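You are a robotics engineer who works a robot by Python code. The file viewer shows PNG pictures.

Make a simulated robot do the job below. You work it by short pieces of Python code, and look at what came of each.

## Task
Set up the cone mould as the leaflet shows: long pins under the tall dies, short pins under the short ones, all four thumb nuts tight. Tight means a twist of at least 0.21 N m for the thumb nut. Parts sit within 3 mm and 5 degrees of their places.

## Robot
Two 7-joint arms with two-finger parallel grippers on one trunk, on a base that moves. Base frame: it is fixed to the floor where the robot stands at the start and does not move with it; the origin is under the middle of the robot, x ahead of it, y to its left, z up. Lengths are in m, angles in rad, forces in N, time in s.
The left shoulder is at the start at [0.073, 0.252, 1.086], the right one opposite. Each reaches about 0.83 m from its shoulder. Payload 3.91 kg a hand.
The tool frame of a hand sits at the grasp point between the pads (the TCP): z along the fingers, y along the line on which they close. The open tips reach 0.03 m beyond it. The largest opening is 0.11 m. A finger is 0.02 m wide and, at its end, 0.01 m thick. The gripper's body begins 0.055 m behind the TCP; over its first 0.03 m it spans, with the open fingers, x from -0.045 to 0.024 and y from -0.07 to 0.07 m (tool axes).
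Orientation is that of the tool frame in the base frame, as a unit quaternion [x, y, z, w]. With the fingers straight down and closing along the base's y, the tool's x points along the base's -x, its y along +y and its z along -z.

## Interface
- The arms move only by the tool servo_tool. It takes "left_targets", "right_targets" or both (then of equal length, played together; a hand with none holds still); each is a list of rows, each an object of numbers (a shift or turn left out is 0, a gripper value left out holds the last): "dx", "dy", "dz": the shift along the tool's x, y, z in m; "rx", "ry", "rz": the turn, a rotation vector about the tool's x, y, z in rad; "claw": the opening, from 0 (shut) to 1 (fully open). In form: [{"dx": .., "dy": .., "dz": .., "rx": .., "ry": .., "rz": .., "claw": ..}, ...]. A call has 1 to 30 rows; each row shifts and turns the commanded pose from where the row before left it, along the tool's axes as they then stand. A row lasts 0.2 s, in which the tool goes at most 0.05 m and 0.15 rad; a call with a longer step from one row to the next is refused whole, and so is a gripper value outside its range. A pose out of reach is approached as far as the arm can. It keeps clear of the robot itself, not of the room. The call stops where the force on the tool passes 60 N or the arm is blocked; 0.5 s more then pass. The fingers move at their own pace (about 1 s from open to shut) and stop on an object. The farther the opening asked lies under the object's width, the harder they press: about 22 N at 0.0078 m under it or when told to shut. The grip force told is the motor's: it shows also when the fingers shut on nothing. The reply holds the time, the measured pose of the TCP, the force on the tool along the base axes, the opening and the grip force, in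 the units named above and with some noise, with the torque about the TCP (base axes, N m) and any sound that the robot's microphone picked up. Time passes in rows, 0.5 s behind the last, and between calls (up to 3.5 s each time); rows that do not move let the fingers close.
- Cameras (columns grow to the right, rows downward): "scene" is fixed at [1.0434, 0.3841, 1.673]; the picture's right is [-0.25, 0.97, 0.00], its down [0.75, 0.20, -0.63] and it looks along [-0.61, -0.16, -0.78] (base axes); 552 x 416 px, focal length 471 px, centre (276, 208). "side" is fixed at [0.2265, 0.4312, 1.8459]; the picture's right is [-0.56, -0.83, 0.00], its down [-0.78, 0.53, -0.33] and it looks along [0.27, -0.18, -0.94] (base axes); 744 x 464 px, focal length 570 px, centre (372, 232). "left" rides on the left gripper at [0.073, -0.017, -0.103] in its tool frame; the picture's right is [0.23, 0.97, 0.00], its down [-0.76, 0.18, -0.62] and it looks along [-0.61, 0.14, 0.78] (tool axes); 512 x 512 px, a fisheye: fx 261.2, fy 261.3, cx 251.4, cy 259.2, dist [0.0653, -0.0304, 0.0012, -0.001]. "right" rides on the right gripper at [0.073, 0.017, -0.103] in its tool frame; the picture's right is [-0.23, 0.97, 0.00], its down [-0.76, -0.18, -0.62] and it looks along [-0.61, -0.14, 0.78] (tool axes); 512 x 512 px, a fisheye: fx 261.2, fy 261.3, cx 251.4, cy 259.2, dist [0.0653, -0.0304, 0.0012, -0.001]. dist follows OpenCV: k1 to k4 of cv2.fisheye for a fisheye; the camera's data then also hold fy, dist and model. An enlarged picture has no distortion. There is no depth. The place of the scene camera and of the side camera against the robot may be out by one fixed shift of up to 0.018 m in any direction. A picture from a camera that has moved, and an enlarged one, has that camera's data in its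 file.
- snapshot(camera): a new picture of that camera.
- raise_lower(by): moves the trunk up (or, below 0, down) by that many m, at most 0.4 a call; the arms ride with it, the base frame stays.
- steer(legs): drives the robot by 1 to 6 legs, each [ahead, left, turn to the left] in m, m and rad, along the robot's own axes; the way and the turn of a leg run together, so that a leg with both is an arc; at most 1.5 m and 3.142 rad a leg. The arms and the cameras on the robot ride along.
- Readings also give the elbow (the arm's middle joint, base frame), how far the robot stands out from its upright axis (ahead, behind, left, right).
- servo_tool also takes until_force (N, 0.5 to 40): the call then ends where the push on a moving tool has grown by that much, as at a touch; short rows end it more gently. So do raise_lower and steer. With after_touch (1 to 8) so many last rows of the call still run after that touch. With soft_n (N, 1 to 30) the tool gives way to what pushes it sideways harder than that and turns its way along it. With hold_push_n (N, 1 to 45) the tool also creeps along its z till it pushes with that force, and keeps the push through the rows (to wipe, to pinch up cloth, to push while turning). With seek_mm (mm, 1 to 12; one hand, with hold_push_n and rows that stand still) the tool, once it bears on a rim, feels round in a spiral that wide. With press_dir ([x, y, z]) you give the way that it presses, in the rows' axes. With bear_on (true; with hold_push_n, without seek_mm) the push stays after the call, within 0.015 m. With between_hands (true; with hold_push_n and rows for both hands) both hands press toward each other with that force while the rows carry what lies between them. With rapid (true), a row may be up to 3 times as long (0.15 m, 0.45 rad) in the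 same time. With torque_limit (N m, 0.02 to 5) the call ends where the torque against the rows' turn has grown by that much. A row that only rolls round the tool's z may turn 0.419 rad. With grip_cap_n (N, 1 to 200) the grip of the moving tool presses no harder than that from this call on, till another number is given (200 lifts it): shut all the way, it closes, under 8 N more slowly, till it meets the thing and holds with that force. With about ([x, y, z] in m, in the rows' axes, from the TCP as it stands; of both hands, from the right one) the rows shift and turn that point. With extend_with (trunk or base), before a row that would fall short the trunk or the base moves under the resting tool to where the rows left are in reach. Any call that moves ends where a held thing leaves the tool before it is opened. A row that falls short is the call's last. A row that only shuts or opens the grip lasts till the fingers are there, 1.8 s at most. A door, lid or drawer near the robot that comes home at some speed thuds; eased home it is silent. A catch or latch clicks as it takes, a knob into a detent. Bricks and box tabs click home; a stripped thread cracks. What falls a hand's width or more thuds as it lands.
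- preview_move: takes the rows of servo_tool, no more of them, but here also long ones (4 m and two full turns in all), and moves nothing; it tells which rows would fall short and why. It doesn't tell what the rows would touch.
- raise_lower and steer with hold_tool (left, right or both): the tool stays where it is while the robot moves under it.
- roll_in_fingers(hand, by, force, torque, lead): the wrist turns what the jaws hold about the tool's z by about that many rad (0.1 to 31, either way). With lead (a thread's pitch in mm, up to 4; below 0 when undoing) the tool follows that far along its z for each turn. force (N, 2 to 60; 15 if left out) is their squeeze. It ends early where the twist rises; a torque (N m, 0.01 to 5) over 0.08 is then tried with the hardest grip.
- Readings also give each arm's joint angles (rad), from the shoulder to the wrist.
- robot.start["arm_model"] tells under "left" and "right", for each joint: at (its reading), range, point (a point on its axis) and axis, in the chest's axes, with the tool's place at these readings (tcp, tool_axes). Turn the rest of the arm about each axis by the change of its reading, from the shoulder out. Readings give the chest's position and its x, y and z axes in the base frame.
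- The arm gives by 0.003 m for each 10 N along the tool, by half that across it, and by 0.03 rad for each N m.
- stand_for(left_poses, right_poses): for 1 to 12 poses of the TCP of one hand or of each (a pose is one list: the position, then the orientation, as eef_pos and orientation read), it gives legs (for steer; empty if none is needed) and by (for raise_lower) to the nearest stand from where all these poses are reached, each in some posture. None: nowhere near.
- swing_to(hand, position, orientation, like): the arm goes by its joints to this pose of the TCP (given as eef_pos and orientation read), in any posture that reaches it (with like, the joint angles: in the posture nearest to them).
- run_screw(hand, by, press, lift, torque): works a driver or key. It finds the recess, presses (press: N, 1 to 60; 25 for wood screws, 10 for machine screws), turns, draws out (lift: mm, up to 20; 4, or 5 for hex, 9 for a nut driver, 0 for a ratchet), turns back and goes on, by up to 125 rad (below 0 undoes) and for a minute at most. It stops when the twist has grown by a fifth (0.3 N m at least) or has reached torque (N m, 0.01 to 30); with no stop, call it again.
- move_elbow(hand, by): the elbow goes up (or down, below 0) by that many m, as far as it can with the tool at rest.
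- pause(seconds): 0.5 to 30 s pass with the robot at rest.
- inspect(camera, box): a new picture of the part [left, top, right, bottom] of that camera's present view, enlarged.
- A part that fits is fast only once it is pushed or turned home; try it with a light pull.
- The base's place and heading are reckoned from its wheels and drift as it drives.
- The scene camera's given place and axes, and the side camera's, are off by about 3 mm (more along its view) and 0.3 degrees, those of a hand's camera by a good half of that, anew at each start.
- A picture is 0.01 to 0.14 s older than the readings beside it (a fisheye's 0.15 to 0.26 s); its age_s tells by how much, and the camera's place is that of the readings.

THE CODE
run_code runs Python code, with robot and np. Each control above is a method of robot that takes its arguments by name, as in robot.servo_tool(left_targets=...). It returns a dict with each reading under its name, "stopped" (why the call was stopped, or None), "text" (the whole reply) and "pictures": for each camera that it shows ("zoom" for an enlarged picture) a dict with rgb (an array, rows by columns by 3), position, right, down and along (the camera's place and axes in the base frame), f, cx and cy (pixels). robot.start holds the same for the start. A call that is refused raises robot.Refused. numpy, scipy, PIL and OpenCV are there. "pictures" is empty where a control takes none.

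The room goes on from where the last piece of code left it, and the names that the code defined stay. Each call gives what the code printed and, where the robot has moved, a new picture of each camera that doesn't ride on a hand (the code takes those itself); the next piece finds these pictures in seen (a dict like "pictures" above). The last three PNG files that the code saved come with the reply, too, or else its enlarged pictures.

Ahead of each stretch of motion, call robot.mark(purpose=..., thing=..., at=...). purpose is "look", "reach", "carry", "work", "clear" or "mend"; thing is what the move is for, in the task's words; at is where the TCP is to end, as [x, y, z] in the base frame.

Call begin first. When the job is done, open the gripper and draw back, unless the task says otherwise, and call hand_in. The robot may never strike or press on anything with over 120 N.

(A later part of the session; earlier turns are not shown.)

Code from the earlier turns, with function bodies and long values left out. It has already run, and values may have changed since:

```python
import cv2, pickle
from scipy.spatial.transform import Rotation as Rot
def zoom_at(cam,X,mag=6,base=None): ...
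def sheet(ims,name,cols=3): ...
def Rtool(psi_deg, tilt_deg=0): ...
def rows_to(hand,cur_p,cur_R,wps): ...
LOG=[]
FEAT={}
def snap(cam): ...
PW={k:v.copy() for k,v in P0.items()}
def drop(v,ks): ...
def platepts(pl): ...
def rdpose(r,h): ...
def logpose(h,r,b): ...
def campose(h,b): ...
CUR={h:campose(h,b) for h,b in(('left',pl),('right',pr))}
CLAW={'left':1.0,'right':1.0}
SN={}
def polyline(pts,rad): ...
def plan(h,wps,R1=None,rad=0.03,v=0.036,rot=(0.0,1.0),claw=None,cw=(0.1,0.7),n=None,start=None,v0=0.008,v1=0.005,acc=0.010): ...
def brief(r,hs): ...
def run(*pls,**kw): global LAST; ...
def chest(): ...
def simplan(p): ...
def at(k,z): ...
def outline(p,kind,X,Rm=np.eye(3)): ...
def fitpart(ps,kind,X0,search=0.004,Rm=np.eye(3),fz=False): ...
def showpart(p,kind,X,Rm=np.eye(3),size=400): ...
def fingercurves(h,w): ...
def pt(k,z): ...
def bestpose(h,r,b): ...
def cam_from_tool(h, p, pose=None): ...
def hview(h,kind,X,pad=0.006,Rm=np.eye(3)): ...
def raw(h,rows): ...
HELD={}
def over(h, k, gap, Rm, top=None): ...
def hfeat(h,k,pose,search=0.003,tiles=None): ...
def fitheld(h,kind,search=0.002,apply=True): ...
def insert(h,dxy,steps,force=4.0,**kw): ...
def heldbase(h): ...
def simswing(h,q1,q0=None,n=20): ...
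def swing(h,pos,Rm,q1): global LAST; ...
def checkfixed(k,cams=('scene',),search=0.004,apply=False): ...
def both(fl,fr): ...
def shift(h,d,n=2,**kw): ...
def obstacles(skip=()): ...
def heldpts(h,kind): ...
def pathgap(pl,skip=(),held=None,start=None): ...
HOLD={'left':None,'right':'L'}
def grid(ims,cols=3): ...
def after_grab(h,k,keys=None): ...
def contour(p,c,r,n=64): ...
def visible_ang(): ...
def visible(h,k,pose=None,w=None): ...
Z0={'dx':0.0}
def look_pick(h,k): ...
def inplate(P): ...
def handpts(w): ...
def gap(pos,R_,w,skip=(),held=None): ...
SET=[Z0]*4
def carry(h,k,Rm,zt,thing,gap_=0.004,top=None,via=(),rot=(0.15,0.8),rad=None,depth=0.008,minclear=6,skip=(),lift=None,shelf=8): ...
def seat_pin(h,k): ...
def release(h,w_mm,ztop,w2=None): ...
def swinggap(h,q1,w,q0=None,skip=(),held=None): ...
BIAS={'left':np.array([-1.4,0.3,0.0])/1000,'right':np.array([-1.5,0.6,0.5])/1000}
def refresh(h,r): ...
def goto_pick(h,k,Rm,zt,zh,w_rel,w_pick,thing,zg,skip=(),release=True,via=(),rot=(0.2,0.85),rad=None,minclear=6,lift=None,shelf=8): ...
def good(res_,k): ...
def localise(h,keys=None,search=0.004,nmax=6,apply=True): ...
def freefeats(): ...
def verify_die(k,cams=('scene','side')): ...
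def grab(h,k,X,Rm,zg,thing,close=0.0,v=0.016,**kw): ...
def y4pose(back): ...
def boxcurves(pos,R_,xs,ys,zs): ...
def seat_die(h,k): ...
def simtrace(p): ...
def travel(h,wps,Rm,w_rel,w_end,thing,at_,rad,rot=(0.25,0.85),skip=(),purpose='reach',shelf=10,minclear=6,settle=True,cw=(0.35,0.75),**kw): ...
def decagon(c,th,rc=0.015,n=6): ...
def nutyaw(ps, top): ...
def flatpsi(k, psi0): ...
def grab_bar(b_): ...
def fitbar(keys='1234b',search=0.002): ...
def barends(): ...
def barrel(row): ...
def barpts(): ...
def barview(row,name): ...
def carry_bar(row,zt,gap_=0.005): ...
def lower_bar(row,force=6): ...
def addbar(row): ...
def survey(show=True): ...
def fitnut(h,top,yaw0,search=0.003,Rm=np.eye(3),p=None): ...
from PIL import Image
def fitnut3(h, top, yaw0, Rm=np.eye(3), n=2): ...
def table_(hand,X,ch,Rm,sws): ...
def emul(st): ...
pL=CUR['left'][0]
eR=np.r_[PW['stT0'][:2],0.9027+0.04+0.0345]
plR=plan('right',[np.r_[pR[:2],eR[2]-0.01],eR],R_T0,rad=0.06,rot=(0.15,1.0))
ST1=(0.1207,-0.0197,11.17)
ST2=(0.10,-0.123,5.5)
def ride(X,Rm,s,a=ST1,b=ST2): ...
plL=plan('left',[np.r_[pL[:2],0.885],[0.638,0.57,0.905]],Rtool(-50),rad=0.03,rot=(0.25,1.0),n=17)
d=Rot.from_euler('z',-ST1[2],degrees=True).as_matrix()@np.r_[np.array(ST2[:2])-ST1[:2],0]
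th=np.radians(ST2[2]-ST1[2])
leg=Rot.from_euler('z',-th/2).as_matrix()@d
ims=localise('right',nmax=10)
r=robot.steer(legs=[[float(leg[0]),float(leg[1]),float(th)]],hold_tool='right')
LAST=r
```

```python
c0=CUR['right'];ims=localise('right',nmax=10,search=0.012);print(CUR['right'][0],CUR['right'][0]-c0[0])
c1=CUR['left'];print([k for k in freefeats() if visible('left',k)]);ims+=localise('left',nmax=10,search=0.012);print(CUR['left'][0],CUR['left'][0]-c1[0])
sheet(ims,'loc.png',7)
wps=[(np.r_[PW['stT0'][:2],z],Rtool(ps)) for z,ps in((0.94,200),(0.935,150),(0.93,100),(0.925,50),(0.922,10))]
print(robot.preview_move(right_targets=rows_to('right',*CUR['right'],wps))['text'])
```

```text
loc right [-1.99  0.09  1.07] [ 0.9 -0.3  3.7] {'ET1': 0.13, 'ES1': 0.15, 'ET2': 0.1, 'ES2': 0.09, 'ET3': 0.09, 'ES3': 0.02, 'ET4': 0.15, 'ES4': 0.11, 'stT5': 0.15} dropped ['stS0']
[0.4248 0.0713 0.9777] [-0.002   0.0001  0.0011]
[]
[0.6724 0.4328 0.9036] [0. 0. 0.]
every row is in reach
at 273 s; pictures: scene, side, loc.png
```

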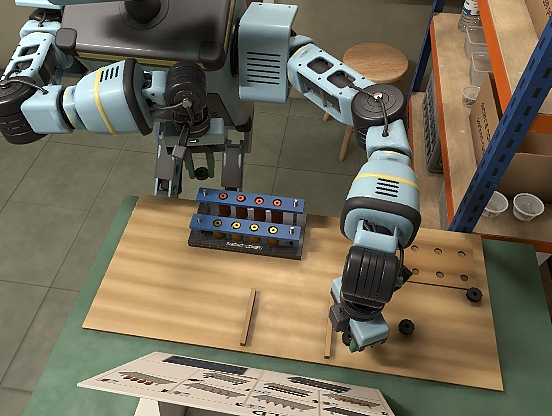

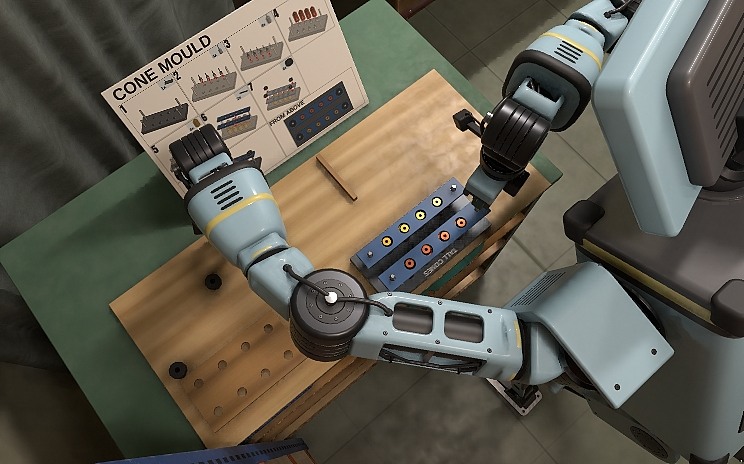

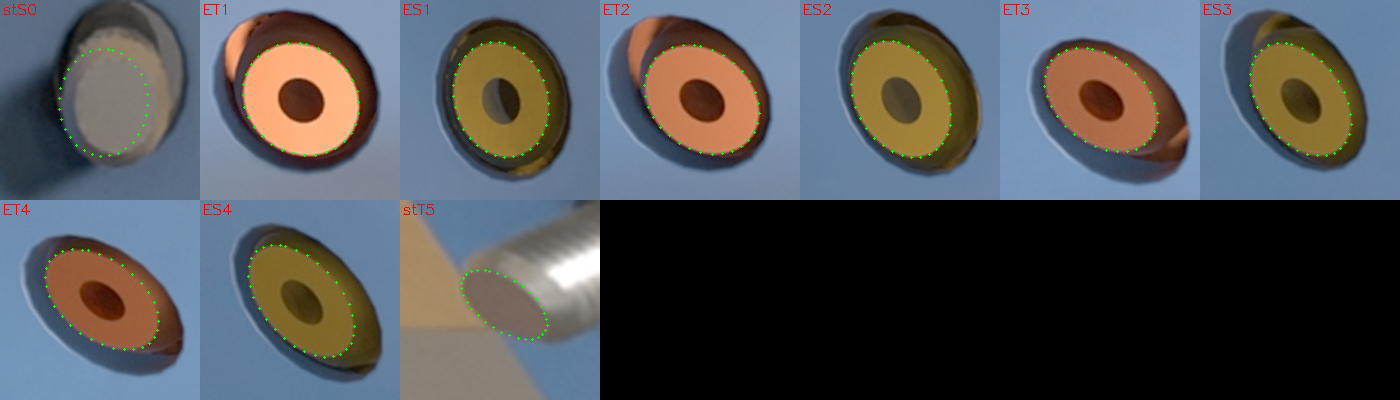

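```python
for i in range(2): ims=localise('right',nmax=10,search=0.002)
dR=Rot.from_matrix(CUR['right'][1]@c0[1].T).as_rotvec();print(CUR['right'][0]-c0[0],dR*1000)
sheet(ims,'loc.png',5)
```

```text
loc right [ 0.16 -0.04 -0.04] [0.1 0.1 1.4] {'stT0': 0.01, 'stS0': 0.11, 'ET1': 0.1, 'ES1': 0.03, 'ET2': 0.07, 'ES2': 0.03, 'ET3': 0.06, 'ES3': 0.02, 'ET4': 0.08, 'ES4': 0.12} dropped []
  loc right [0.07 0.02 0.01] [-0.2  0.1  0.6] {'stT0': 0.04, 'stS0': 0.09, 'ET1': 0.08, 'ES1': 0.04, 'ET2': 0.06, 'ES2': 0.04, 'ET3': 0.04, 'ES3': 0.04, 'ET4': 0.06, 'ES4': 0.11} dropped []
[-0.0018  0.0001  0.001 ] [0.811  0.0039 5.6641]
at 273 s; pictures: loc.png
```

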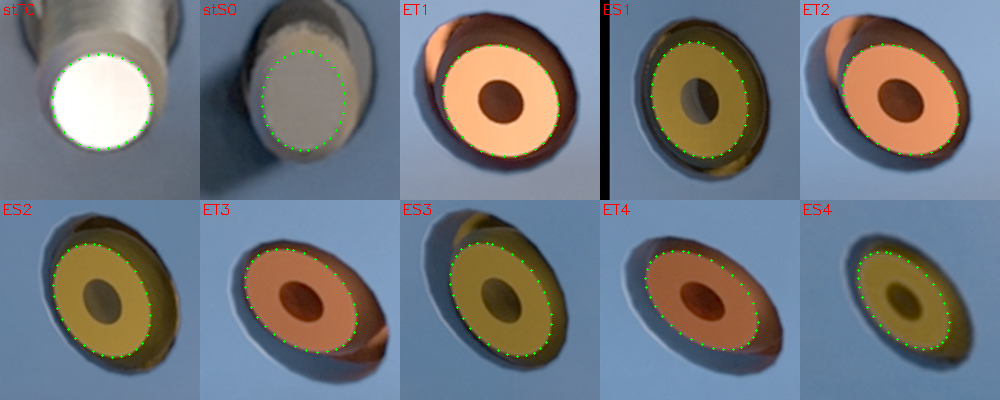

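```python
FC=dict(c=np.array([0.427,0.072,0]),t=np.array([-0.0012,0.0003,0]),d=0.004)
def refresh(h,r):
    b,_=snap(h);SN[h]=b;logpose(h,r,b);p,R_=bestpose(h,r,b);Rz=Rot.from_euler('z',FC['d']).as_matrix()
    CUR[h]=(FC['c']+Rz@(p+BIAS[h]-FC['c'])+FC['t'],Rz@R_);return b
refresh('left',LAST)
R_T5=Rtool(20);R_T0=Rtool(200)
eL=over('left','stT5',0.004,R_T5);eR=over('right','stT0',0.004,R_T0);pL=CUR['left'][0]
plL=plan('left',[[0.56,0.36,0.975],np.r_[eL[:2],0.98],eL],R_T5,rad=[0.08,0.03],rot=(0.0,0.75),v1=0.003)
n=len(plL['rows']);plR=plan('right',[eR],R_T0,n=n,v1=0.003,rot=(0,0.6))
print(n,pathgap(plL,skip=('stT5',),held=heldpts('left','N')),pathgap(plR,skip=('stT0',),held=heldpts('right','N')),simtrace(plL))
t=robot.preview_move(left_targets=plL['rows'],right_targets=plR['rows'])['text'];print(t)
if 'every row' in t and simplan(plL)[1].min()>25:
    plL['rows']+=SET;robot.mark(purpose='carry',thing='thumb nuts',at=[float(x) for x in eL]);run(plL,plR)
    ims=localise('right',nmax=8)+localise('left',nmax=8);sheet(ims,'loc.png',8)
    for h,k in(('right','stT0'),('left','stT5')): print(h,np.round(1000*(heldbase(h)-PW[k]),2),CUR[h][1][:2,2])
    Image.fromarray(np.hstack([SN['left']['rgb'],SN['right']['rgb']])).resize((1536,768)).save('hands.png')
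```

```text
16 (17.8, 'barT34') (17.8, 'barT0') ('136/2.25 127/2.21 115/2.16 103/2.10 92/2.04 83/1.99 75/1.93 68/1.88 62/1.83 57/1.79 54/1.75 51/1.72 50/1.70 49/1.69 49/1.69 49/1.68', array([-0.44,  1.68,  1.15,  2.43,  1.74, -1.63,  1.21]))
every row is in reach
left tcp [0.4015 0.2729 0.9431] rd [0.4051 0.2724 0.9437] psi 20.07 z [0.0011 0.002 ] F [-0.3, -0.5, -0.5] w 0.029 g 22.4 q [-0.41  1.69  1.11  2.42  1.73 -1.62  1.2 ]
  elbow [0.185, 0.4856, 1.1166] clear [ 64.  49. 147. 306. 294.]
right tcp [0.4268 0.0721 0.9412] rd [0.4299 0.0718 0.9404] psi -160.31 z [-0.0012  0.0016] F [-0.4, 0.3, 0.4] w 0.029 g 22.3 q [ 2.15 -0.19 -1.48  1.65  1.62 -1.65 -1.54]
  t 277.5 stopped None ["left joints allow a turn about the tool's z of: [4.189, -1.745]", "right joints allow a turn about the tool's z of: [4.538, -1.396]"]
  loc right [-0.57 -0.   -0.05] [0.1 0.2 1.1] {'stS0': 0.11, 'ET1': 0.02, 'ES1': 0.02, 'ET2': 0.04, 'ES2': 0.03, 'ET3': 0.04, 'ES3': 0.08, 'ET4': 0.08} dropped []
  loc left [ 0.06  1.01 -0.17] [-0.1 -0.3  1.1] {'ET4': 0.1, 'ET3': 0.09, 'ES4': 0.01, 'ET2': 0.01, 'ES3': 0.07, 'ES2': 0.03, 'ET1': 0.03, 'ES1': 0.09} dropped []
right [-0.31 -0.29  3.99] [-0.0014  0.0017]
left [-2.08  2.46  5.7 ] [0.0014 0.002 ]
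at 278 s; pictures: scene, side, loc.png, hands.png
```

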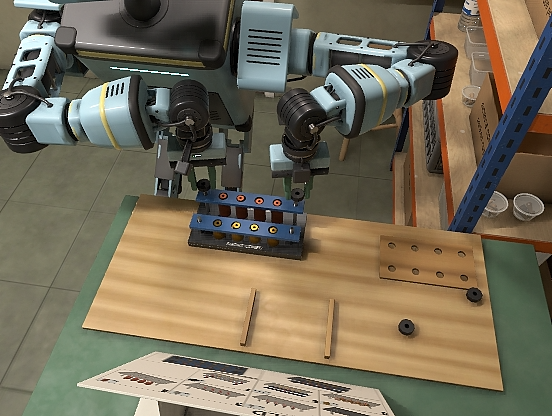

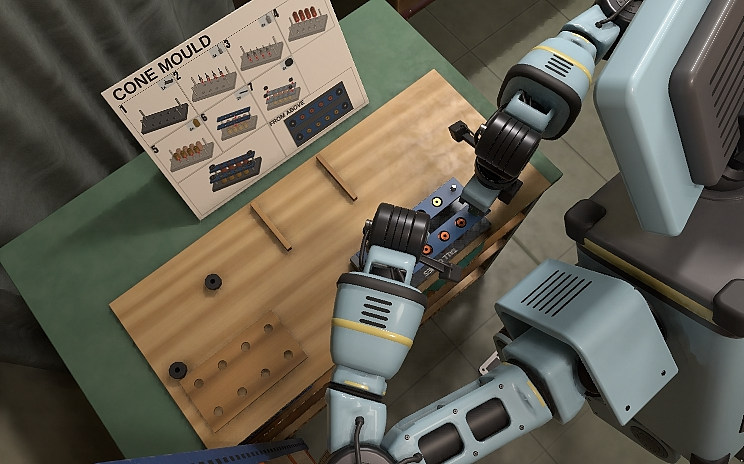

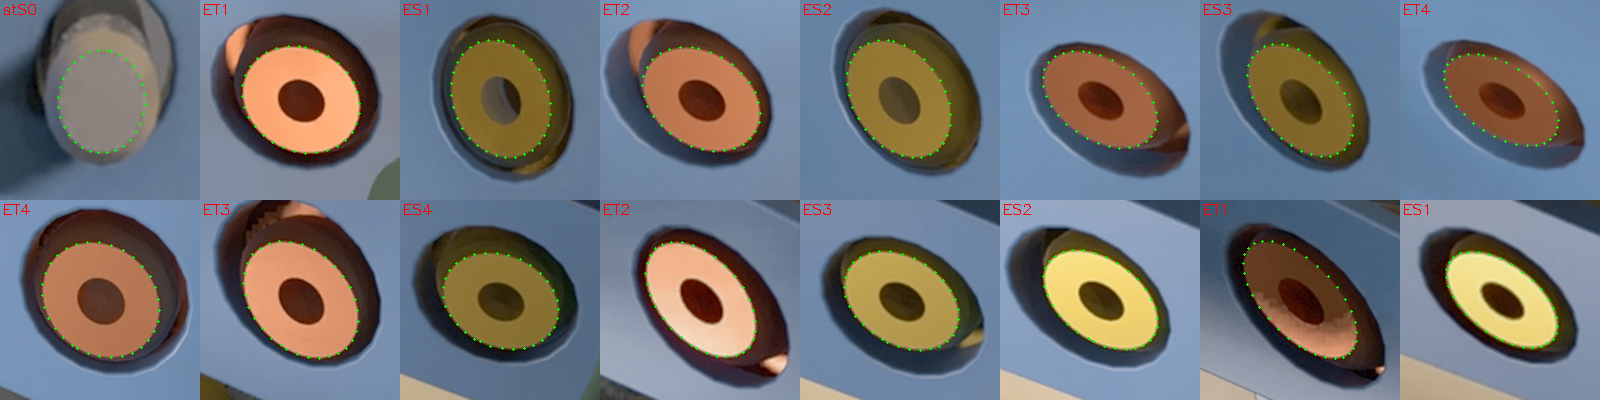

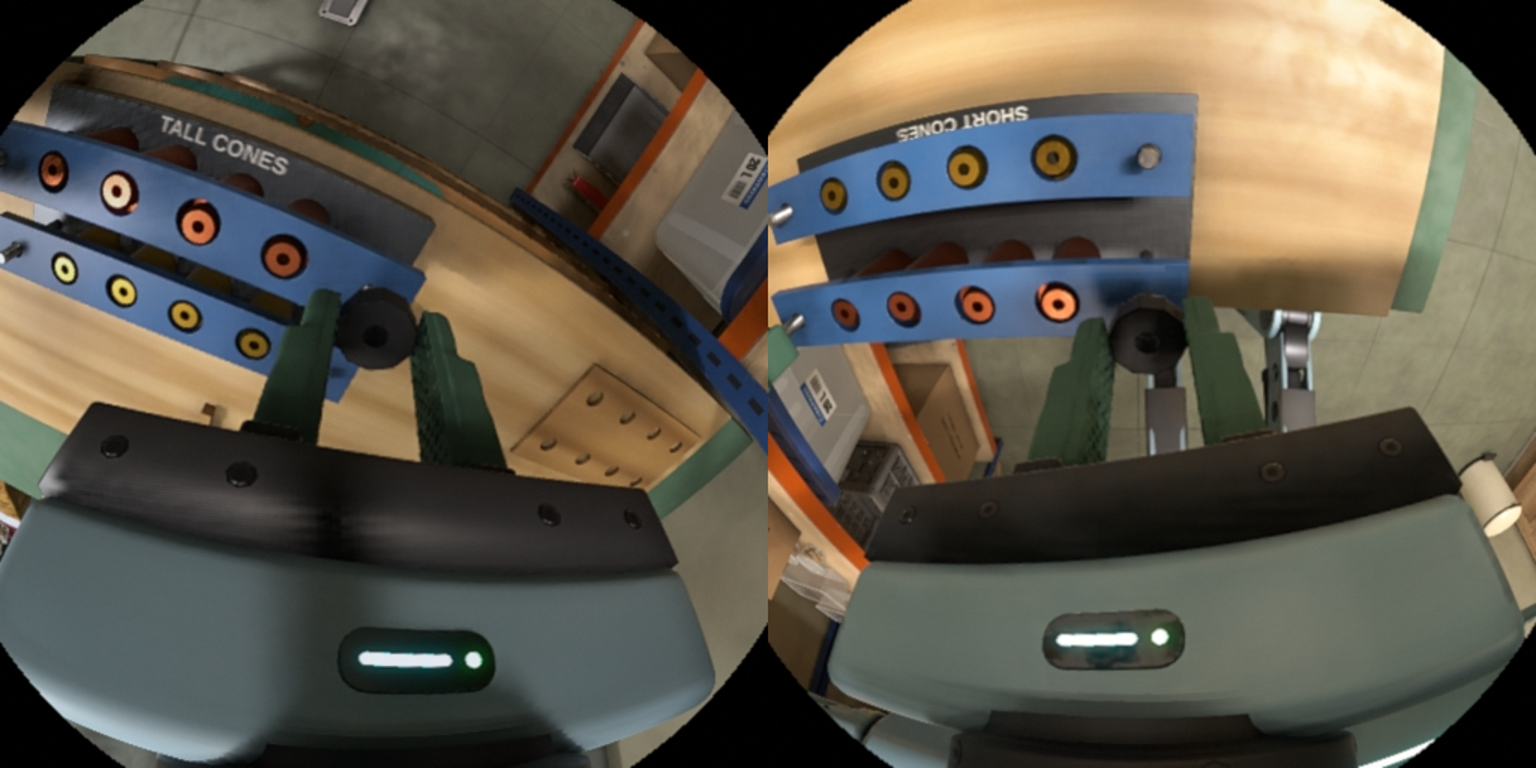

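```python
h='right'
top=CUR[h][0]+CUR[h][1]@(HELD[h]-[0,0,0.016]);X,yw,ql,im=fitnut(h,top,19.1+91,0.002);print('nut top in tool',np.round(1000*CUR[h][1].T@(X-CUR[h][0]),2),yw,ql)
d=(PW['stT0']-heldbase(h))[:2];print(d)
robot.mark(purpose='carry',thing='thumb nut',at=[float(x) for x in over(h,'stT0',-0.002,R_T0)])
r=insert(h,d,[0.002]+[0.001]*8,force=3.0)
ims=localise(h,nmax=6);print(np.round(1000*(heldbase(h)-PW['stT0']),2))
top=CUR[h][0]+CUR[h][1]@(HELD[h]-[0,0,0.016]);X,yw,ql,im2=fitnut(h,top,19.1+91,0.002);print('nut top in tool',np.round(1000*CUR[h][1].T@(X-CUR[h][0]),2),yw,ql)
z=zoom_at('scene',PW['stT0']);sheet([im,im2,cv2.resize(z['rgb'],(531,400))[:,65:465]],'n.png',3)
```

```text
nut top in tool [ 0.46 -0.08 18.5 ] 109.18735152657369 2.6812270588039073
[0.0003 0.0003]
right tcp [0.4267 0.0735 0.9364] rd [0.4299 0.073  0.9361] psi -160.30 z [-0.0004  0.0011] F [0.7, -0.2, 1.0] w 0.029 g 21.9 q [ 2.15 -0.19 -1.48  1.65  1.62 -1.65 -1.54]
  t 279.1 stopped stopped in row 6 (right hand): the force on the tool changed by as much as was asked; the commanded pose now lies on the row's line, as far along as the tool got ["right joints allow a turn about the tool's z of: [4.538, -1.396]", "stopped in row 6 (right hand): the force on the tool changed by as much as was asked; the commanded pose now lies on the row's line, as far along as the tool got"]
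  loc right [-0.17 -0.23  0.08] [0.1 0.1 0.8] {'stS0': 0.11, 'ET1': 0.05, 'ES1': 0.05, 'ET2': 0.06, 'ES2': 0.07, 'ET3': 0.06} dropped []
[ 0.05  0.86 -0.64]
nut top in tool [ 0.43 -0.06 18.5 ] 109.08658595635708 2.649897819094814
at 279 s; pictures: scene, side, n.png
```

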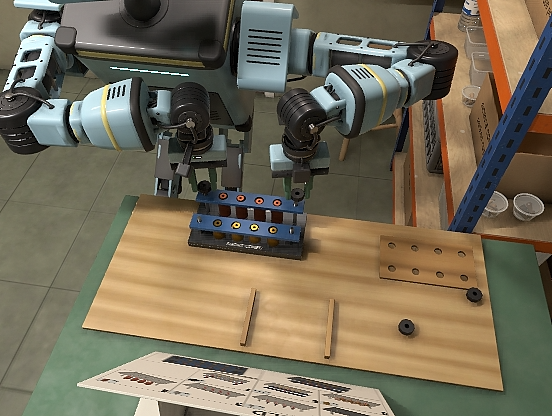

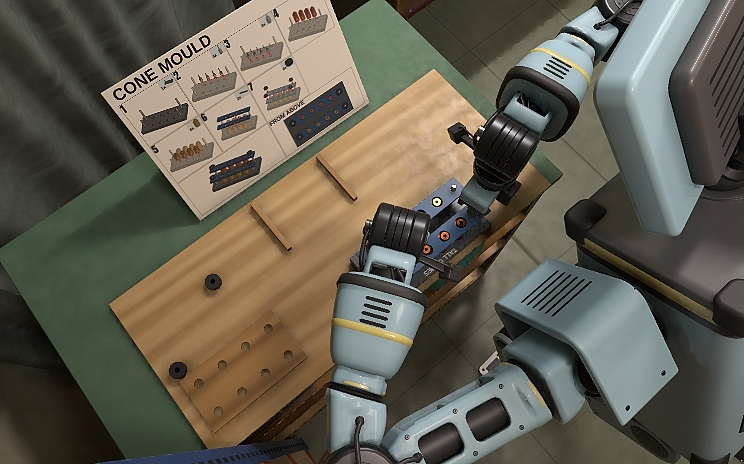

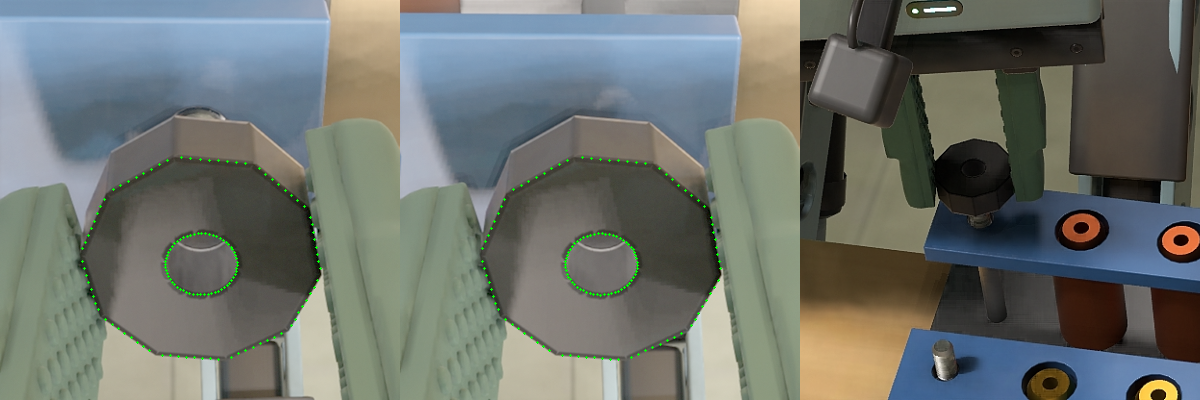

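```python
d=(PW['stT0']-heldbase(h))[:2];v=CUR[h][1].T@np.r_[d,0]
r=run(raw(h,[dict(dx=v[0],dy=v[1]),Z0]+[dict(dz=0.0008)]*6),until_force=3.0)
ims=localise(h,nmax=6);print(np.round(1000*(heldbase(h)-PW['stT0']),2),r['right_torque'])
```

```text
right tcp [0.4269 0.0716 0.9327] rd [0.4287 0.0709 0.9329] psi -160.28 z [-0.001   0.0022] F [0.1, 0.5, 0.9] w 0.029 g 21.8 q [ 2.14 -0.19 -1.49  1.66  1.61 -1.64 -1.54]
  t 281.2 stopped None ["right joints allow a turn about the tool's z of: [4.538, -1.396]"]
  loc right [-0.36  0.05  0.59] [0.2 0.  0.5] {'stS0': 0.06, 'ET1': 0.03, 'ES1': 0.04, 'ET2': 0.03, 'ES2': 0.04, 'ET3': 0.05} dropped []
[-0.   -0.69 -3.9 ] [0.06, -0.02, -0.01]
at 281 s; pictures: scene, side, 1145_zoom.png, 1146_zoom.png, 1147_zoom.png
```

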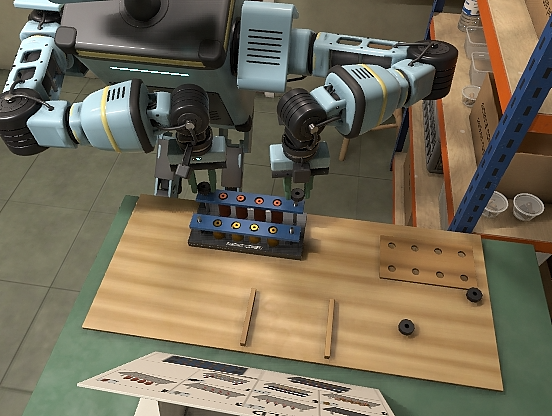

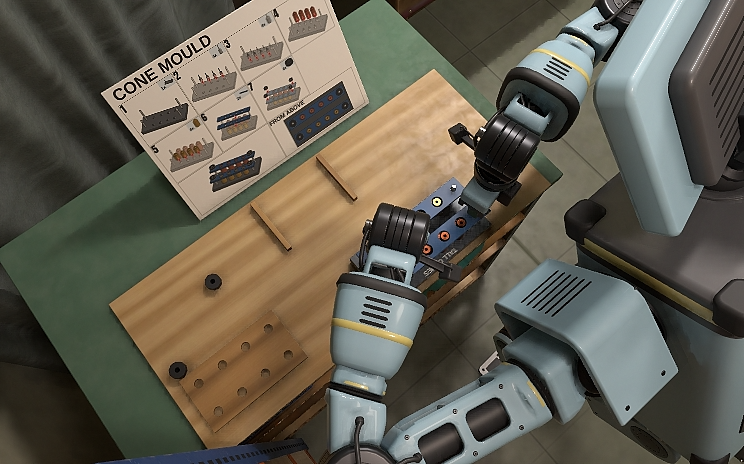

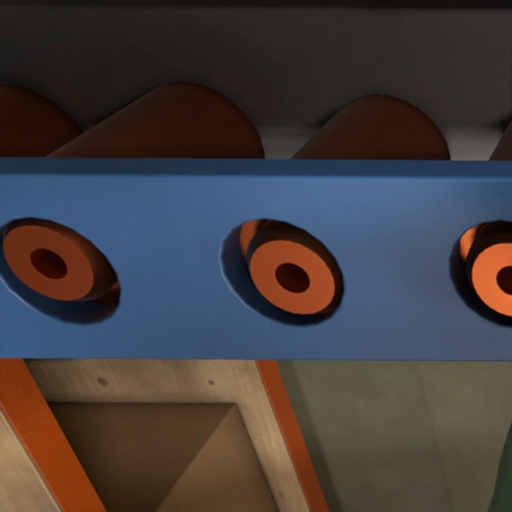

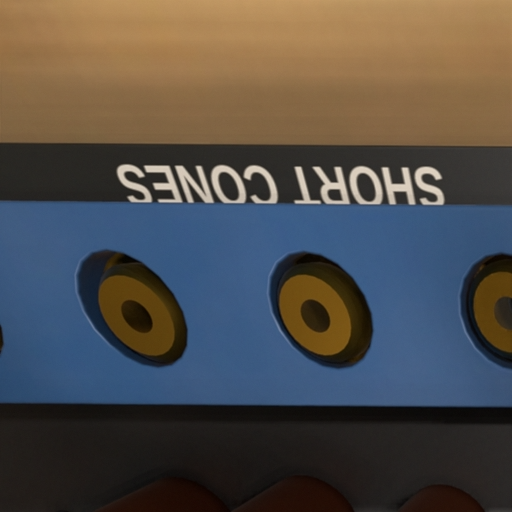

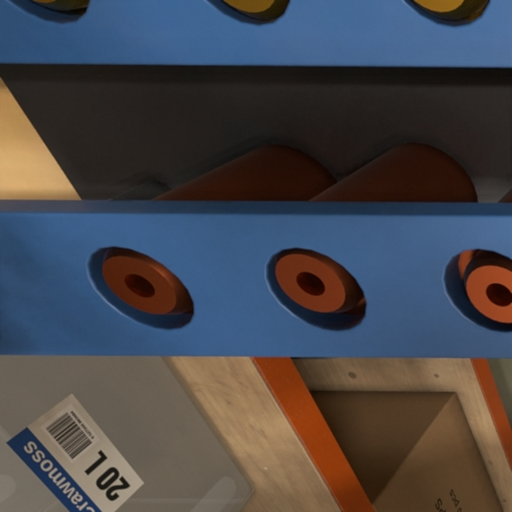

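```python
r=insert(h,[0,0.0002],[0.001]*10,force=3.0)
ims=localise(h,nmax=6);print(np.round(1000*(heldbase(h)-PW['stT0']),2),r['right_torque'])
top=CUR[h][0]+CUR[h][1]@(HELD[h]-[0,0,0.016]);X,yw,ql,im2=fitnut(h,top,109.1,0.002);print('nut top in tool',np.round(1000*CUR[h][1].T@(X-CUR[h][0]),2),yw,ql)
z=zoom_at('scene',PW['stT0']);sheet([im2,cv2.resize(z['rgb'],(531,400))[:,65:465]],'n.png',2)
```

```text
right tcp [0.4276 0.0728 0.928 ] rd [0.4304 0.0715 0.9274] psi -160.31 z [-0.0003  0.0025] F [-0.2, -0.2, 0.6] w 0.029 g 22.0 q [ 2.13 -0.19 -1.5   1.65  1.6  -1.64 -1.54]
  t 282.7 stopped stopped in row 5 (right hand): the force on the tool changed by as much as was asked; the commanded pose now lies on the row's line, as far along as the tool got ["right joints allow a turn about the tool's z of: [4.538, -1.396]", "stopped in row 5 (right hand): the force on the tool changed by as much as was asked; the commanded pose now lies on the row's line, as far along as the tool got"]
  loc right [-1.12 -0.37  0.28] [0.1 0.1 0.9] {'stS0': 0.11, 'ET1': 0.02, 'ES1': 0.04, 'ET2': 0.02, 'ES2': 0.05, 'ET3': 0.11} dropped []
[-0.06  0.04 -8.92] [-0.01, -0.04, -0.01]
nut top in tool [ 0.56 -0.07 18.5 ] 109.30485426476818 2.645629841005643
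at 283 s; pictures: scene, side, n.png
```

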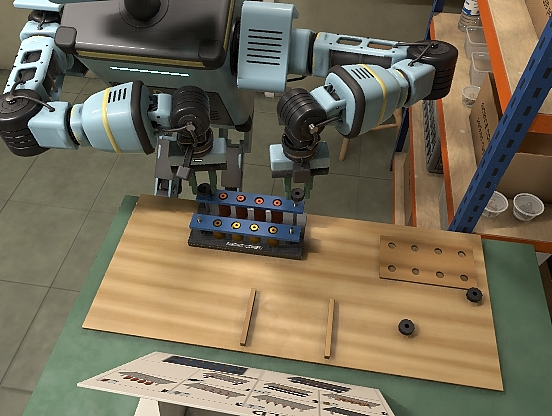

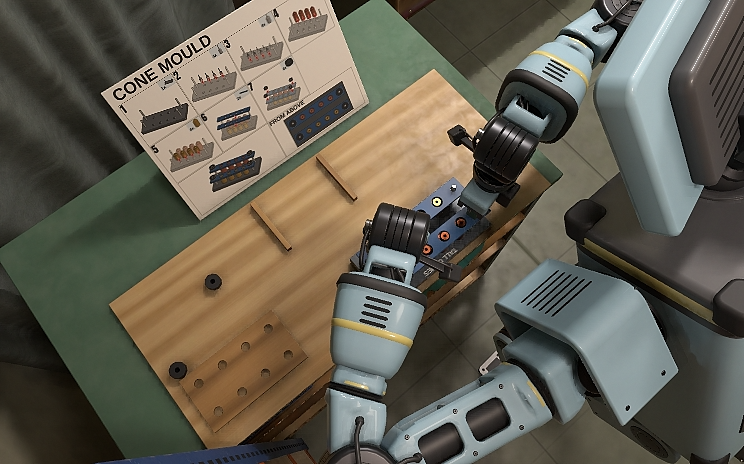

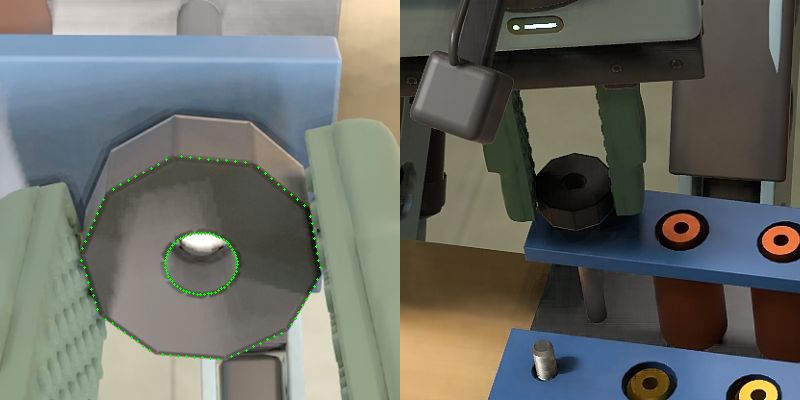

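```python
robot.mark(purpose='work',thing='thumb nut',at=[float(x) for x in CUR[h][0]-[0,0,0.005]])
z0=heldbase(h)[2]
try: r=run(raw(h,[dict(rz=0.15)]+[dict(rz=0.28)]*11+[dict(rz=0.1),Z0,Z0]),hold_push_n=3.0,torque_limit=0.15,about=[0.0004,0.0,0.026])
except robot.Refused as e: print('refused',e)
print(LAST['text'])
ims=localise(h,nmax=6);print(np.round(1000*(heldbase(h)-PW['stT0']),2))
top=CUR[h][0]+CUR[h][1]@(HELD[h]-[0,0,0.016]);X,yw,ql,im2=fitnut(h,top,109.1-190,0.002);print('nut top in tool',np.round(1000*CUR[h][1].T@(X-CUR[h][0]),2),yw,ql)
z=zoom_at('scene',PW['stT0']);sheet([im2,cv2.resize(z['rgb'],(531,400))[:,65:465]],'n.png',2)
```

```text
right tcp [0.4267 0.0718 0.9279] rd [0.4296 0.0704 0.9278] psi 9.23 z [-0.002  -0.0024] F [-2.2, -1.4, 2.1] w 0.029 g 21.7 q [ 2.07 -0.2  -1.45  1.65  1.55 -1.7   1.79]
  t 285.9 stopped None ["right joints allow a turn about the tool's z of: [1.222, -4.712]"]
time_s: 285.9
left_eef_pos: [0.4048, 0.2723, 0.9438]
left_orientation: [-0.172, 0.985, 0.001, 0.001]
left_contact_force: [0.6, -0.2, -0.4]
left_mean force: [0.23, -0.07, -0.37]
left_torque: [0.0, -0.03, -0.01]
left_gripper_width: 0.029
left_finger_force: 22.0
left_joint angles: [-0.412, 1.691, 1.107, 2.421, 1.731, -1.62, 1.204]
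left_elbow: [0.185, 0.4856, 1.1166]
right_eef_pos: [0.4296, 0.0704, 0.9278]
right_orientation: [-0.079, 0.997, -0.001, -0.001]
right_contact_force: [-2.2, -1.4, 2.1]
right_mean force: [-2.33, -1.25, 2.55]
right_torque: [-0.01, 0.06, 0.06]
right_gripper_width: 0.029
right_finger_force: 21.7
right_joint angles: [2.072, -0.197, -1.45, 1.651, 1.55, -1.703, 1.789]
right_elbow: [0.5143, -0.2236, 1.0776]
right joints allow a turn about the tool's z of: [1.222, -4.712]
trunk travel left (down, up): [-0.35, 0.165]
robot x, y, heading: [0.1048, -0.1069, 0.098]
stands out: [0.455, 0.306, 0.648, 0.317]
chest position: [0.1617, -0.1, 1.0958]
chest axes: [[0.8552, 0.0863, -0.5111], [-0.1003, 0.995, 0.0001], [0.5086, 0.0512, 0.8595]]
  loc right [ 0.36  1.1  -0.27] [-0.4 -0.2  0.8] {'ET1': 0.01, 'ET2': 0.05, 'stS0': 0.11, 'ES2': 0.03, 'ET3': 0.04, 'ES3': 0.04} dropped []
[-0.23 -0.02 -9.51]
nut top in tool [ 0.86  0.01 18.5 ] -81.06097740091731 2.1995330279578194
at 286 s; pictures: scene, side, n.png
```

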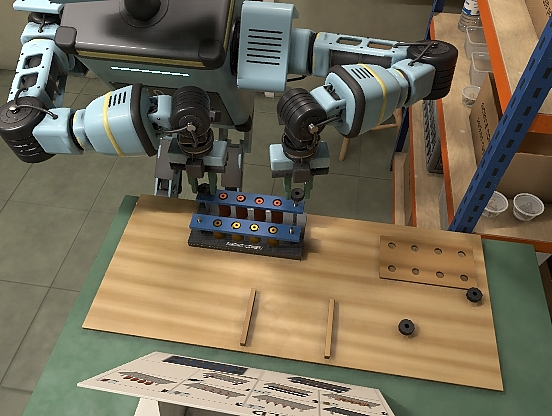

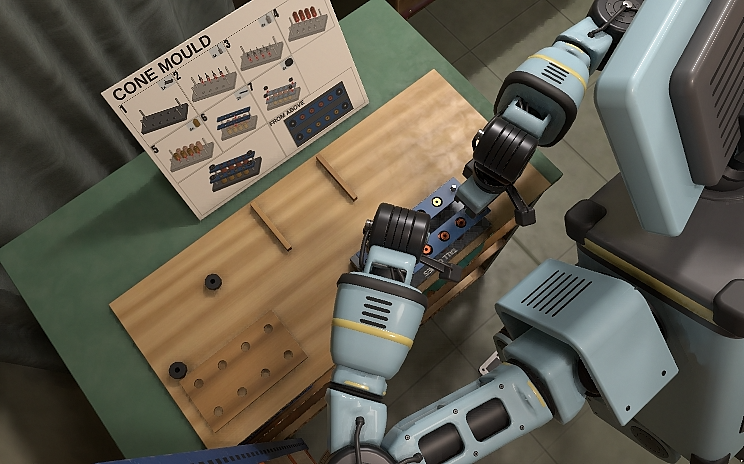

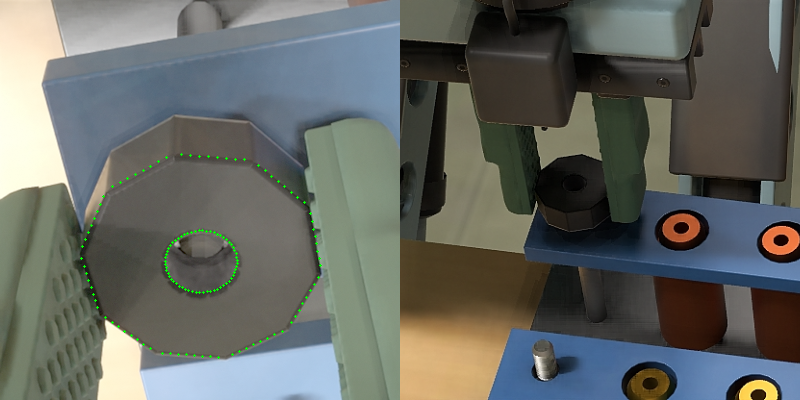

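```python
def nutheight(h,k,yaw0,z0,show=None):
    # the nut's axis is the stud's, so its place in the picture gives its height
    localise(h,nmax=6);top=np.r_[PW[k][:2],z0];X,yw,ql,im=fitnut(h,top,yaw0,0.004)
    c=cam_from_tool(h,SN[h])['position'];d=X-c;s=np.dot(PW[k][:2]-c[:2],d[:2])/np.dot(d[:2],d[:2]);P=c+s*d
    print('  nut top z %.4f'%P[2],'side err %.2f mm'%(1000*np.linalg.norm(P[:2]-PW[k][:2])),'yaw %.1f q %.1f'%(yw,ql),'in tool',np.round(1000*CUR[h][1].T@(P-CUR[h][0]),2));return P[2],yw,im
def roll(h,**kw):
    global LAST
    r=robot.roll_in_fingers(hand=h,**kw);LAST=r;LOG.append({k:v for k,v in r.items() if k!='pictures'});refresh(h,r);brief(r,[h]);CLAW[h]=r[h+'_gripper_width']/0.11;print('  torque',r[h+'_torque']);return r
print(nutheight(h,'stT0',-81,0.909)[:2])
r=roll('right',by=18.0,lead=1.25,force=15)
HOLD['right']=None
zz,yw,im=nutheight(h,'stT0',0,0.9055)
z=zoom_at('scene',PW['stT0']);sheet([im,cv2.resize(z['rgb'],(531,400))[:,65:465]],'n.png',2)
```

```text
loc right [-0.02 -0.02  0.09] [-0.1 -0.1  0.4] {'ET1': 0.03, 'ET2': 0.05, 'stS0': 0.03, 'ES2': 0.03, 'ET3': 0.03, 'ES3': 0.02} dropped []
  nut top z 0.9082 side err 0.05 mm yaw -81.7 q 2.7 in tool [ 0.19 -0.14 19.57]
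(np.float64(0.9081662246173656), np.float64(-81.7196075230779))
right tcp [0.4275 0.0725 0.9252] rd [0.4302 0.0709 0.924 ] psi 57.53 z [-0.0081 -0.0094] F [0.7, 0.0, -0.1] w 0.0453 g 0.0 q [ 1.79 -0.26 -1.24  1.64  1.28 -2.    0.89]
  t 350.6 stopped None ['fingers rolled: 17.994', 'strokes: 7']
  torque [0.03, 0.0, 0.0]
  loc right [ 0.23  1.16 -0.79] [-0.   0.1  0.2] {'stT0': 0.04, 'ES1': 0.04} dropped []
  nut top z 0.9052 side err 0.07 mm yaw 3.2 q 2.7 in tool [ 1.12  0.23 19.26]
at 351 s; pictures: scene, side, n.png
```

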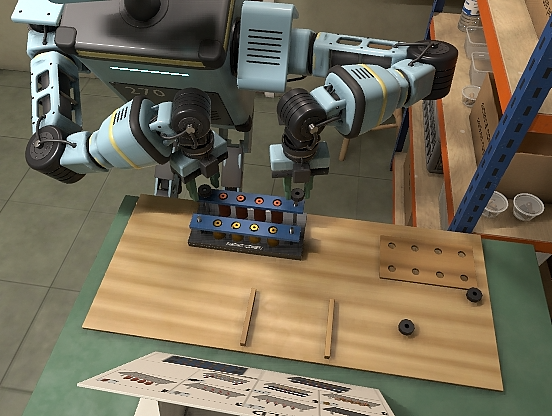

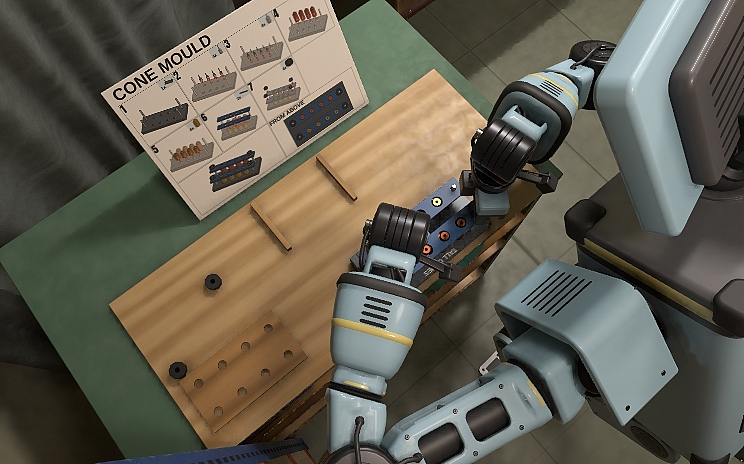

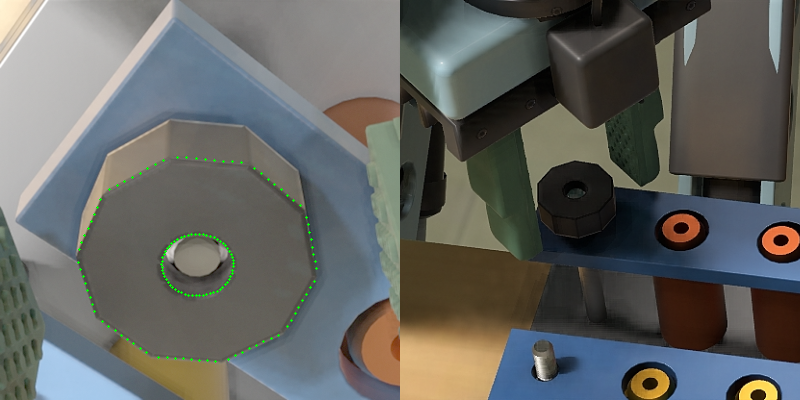

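```python
print(LAST['right_elbow'])
h='left';refresh(h,LAST);localise(h,nmax=8)
top=CUR[h][0]+CUR[h][1]@(HELD[h]-[0,0,0.016]);X,yw,ql,im=fitnut(h,top,31.5+117,0.002);print('nut top in tool',np.round(1000*CUR[h][1].T@(X-CUR[h][0]),2),yw,ql)
print(np.round(1000*(heldbase(h)-PW['stT5']),2))
robot.mark(purpose='carry',thing='thumb nut',at=[float(x) for x in over(h,'stT5',-0.009,R_T5)])
d=PW['stT5']+[0,0,0.0015]-heldbase(h);v=CUR[h][1].T@d/3
r=run(raw(h,[dict(dx=v[0],dy=v[1],dz=v[2])]*3+[Z0,Z0]))
localise(h,nmax=8);print(np.round(1000*(heldbase(h)-PW['stT5']),2))
sheet([im],'n.png',1)
```

```text
[0.4936, -0.2053, 0.9948]
  loc left [-0.09  0.89 -0.09] [-0.1 -0.2  0.8] {'ET4': 0.07, 'ET3': 0.05, 'ES4': 0.01, 'ET2': 0.02, 'ES3': 0.04, 'ES2': 0.03, 'ET1': 0.02, 'ES1': 0.1} dropped []
nut top in tool [-0.93 -0.54 18.6 ] 147.79748620573105 2.455870941073267
[-2.18  2.39  5.79]
left tcp [0.4042 0.2705 0.94  ] rd [0.4075 0.2696 0.9392] psi 20.04 z [0.0011 0.0027] F [0.1, -0.5, -1.2] w 0.029 g 22.0 q [-0.42  1.7   1.1   2.42  1.72 -1.6   1.21]
  elbow [0.1847, 0.4833, 1.1151] clear [ 65.  50. 149. 309. 298.]
  t 351.7 stopped None ["left joints allow a turn about the tool's z of: [4.189, -1.745]"]
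  loc left [-0.41  0.69 -0.62] [-0.2 -0.1  0.9] {'ET4': 0.07, 'ET3': 0.03, 'ES4': 0.02, 'ET2': 0.01, 'ES3': 0.03, 'ES2': 0.03, 'ET1': 0.03, 'ES1': 0.11} dropped []
[ 0.11 -0.25  2.14]
at 352 s; pictures: scene, side, n.png
```

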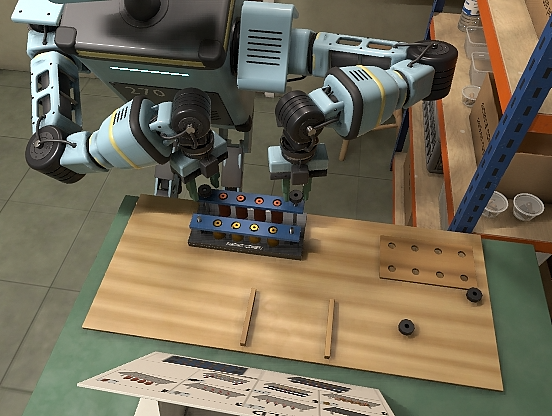

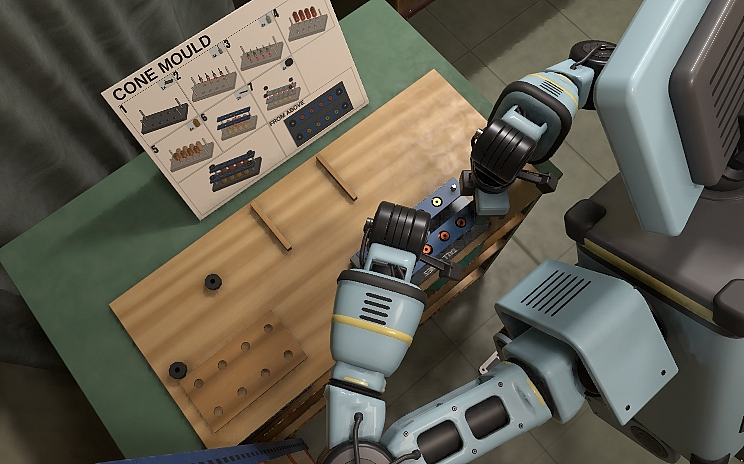

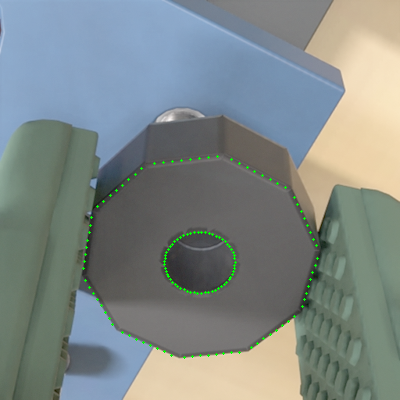

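```python
r=insert(h,[0,0],[0.001]*4+[0.0015]*4+[0.001]*5,force=3.0)
ims=localise(h,nmax=6);print(np.round(1000*(heldbase(h)-PW['stT5']),2),r['left_torque'])
top=CUR[h][0]+CUR[h][1]@(HELD[h]-[0,0,0.016]);X,yw,ql,im2=fitnut(h,top,147.8,0.002);print('nut top in tool',np.round(1000*CUR[h][1].T@(X-CUR[h][0]),2),yw,ql)
z=zoom_at('scene',PW['stT5']);sheet([im2,cv2.resize(z['rgb'],(531,400))[:,65:465]],'n.png',2)
```

```text
left tcp [0.4047 0.2713 0.9281] rd [0.4084 0.2713 0.9279] psi 20.06 z [0.0007 0.0002] F [0.7, -0.2, 0.0] w 0.029 g 22.3 q [-0.44  1.7   1.07  2.42  1.69 -1.58  1.21]
  elbow [0.1842, 0.4856, 1.1123] clear [ 65.  50. 148. 309. 297.]
  t 354.2 stopped stopped in row 10 (left hand): the force on the tool changed by as much as was asked; the commanded pose now lies on the row's line, as far along as the tool got ["left joints allow a turn about the tool's z of: [4.189, -1.745]", "stopped in row 10 (left hand): the force on the tool changed by as much as was asked; the commanded pose now lies on the row's line, as far along as the tool got"]
  loc left [-1.03  0.56  0.03] [-0.1 -0.3  0.6] {'ET4': 0.1, 'ET3': 0.04, 'ES4': 0.01, 'ET2': 0.02, 'ES3': 0.04, 'ES2': 0.1} dropped []
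[ 0.02  0.29 -9.18] [-0.06, -0.01, 0.04]
nut top in tool [-0.91 -0.59 18.6 ] 147.54318648038662 2.25630888939897
at 354 s; pictures: scene, side, n.png
```

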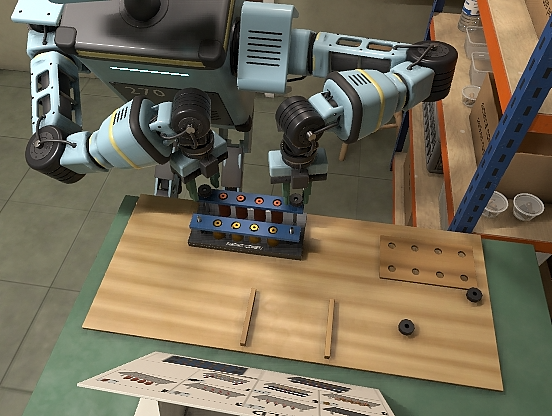

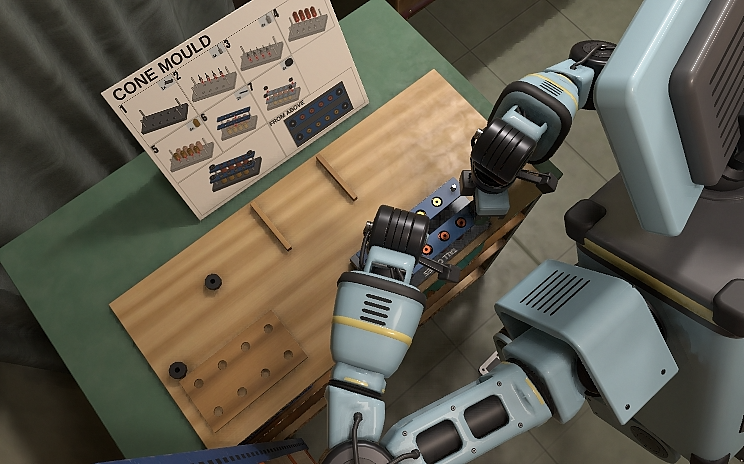

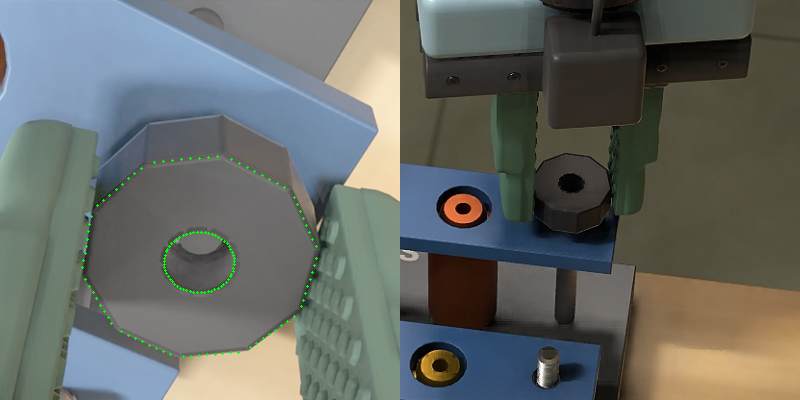

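```python
robot.mark(purpose='work',thing='thumb nut',at=[float(x) for x in CUR[h][0]-[0,0,0.005]])
print(nutheight(h,'stT5',147.5,0.9095)[:2])
rows=[dict(rz=0.15)]+[dict(rz=0.28)]*10+[dict(rz=0.1),Z0,Z0]
r=run(raw(h,rows),hold_push_n=3.0,torque_limit=0.15,about=[-0.0008,0.0,0.026]);print(r['left_torque'],r.get('left_mean force'))
zz,yw,im=nutheight(h,'stT5',147.5-175,0.909);print(np.round(1000*(heldbase(h)-PW['stT5']),2),np.round(1000*(CUR[h][0]+CUR[h][1]@[0,0,0.026]-PW['stT5']),2))
z=zoom_at('scene',PW['stT5']);sheet([im,cv2.resize(z['rgb'],(531,400))[:,65:465]],'n.png',2)
```

```text
loc left [-0.01 -0.02 -0.07] [-0.1 -0.3  0.3] {'ET4': 0.06, 'ET3': 0.02, 'ES4': 0.04, 'ET2': 0.03, 'ES3': 0.04, 'ES2': 0.08} dropped []
  nut top z 0.9096 side err 0.11 mm yaw 147.6 q 2.7 in tool [-0.79 -0.59 18.4 ]
(np.float64(0.9096130910214307), np.float64(147.62689122043258))
left tcp [0.4054 0.271  0.9278] rd [0.4095 0.2707 0.928 ] psi -154.67 z [ 0.0031 -0.0009] F [-0.8, -2.7, 2.4] w 0.029 g 21.7 q [-0.32  1.71  0.94  2.42  1.69 -1.56 -1.85]
  elbow [0.1872, 0.4852, 1.1185] clear [ 65.  50. 148. 308. 294.]
  t 357.2 stopped None ["left joints allow a turn about the tool's z of: [1.047, -4.712]"]
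[-0.03, 0.1, 0.05] [-1.31, -3.31, 2.82]
  loc left [ 0.18  0.54 -0.52] [0.  0.8 2. ] {'stS5': 0.05, 'ES4': 0.2, 'ET3': 0.11, 'ES3': 0.1, 'ET2': 0.21, 'ES2': 0.12} dropped []
  nut top z 0.9084 side err 0.20 mm yaw -25.8 q 2.5 in tool [-0.92 -0.45 18.85]
[-0.07  0.15 -9.97] [ 0.92  0.14 -1.36]
at 357 s; pictures: scene, side, n.png
```

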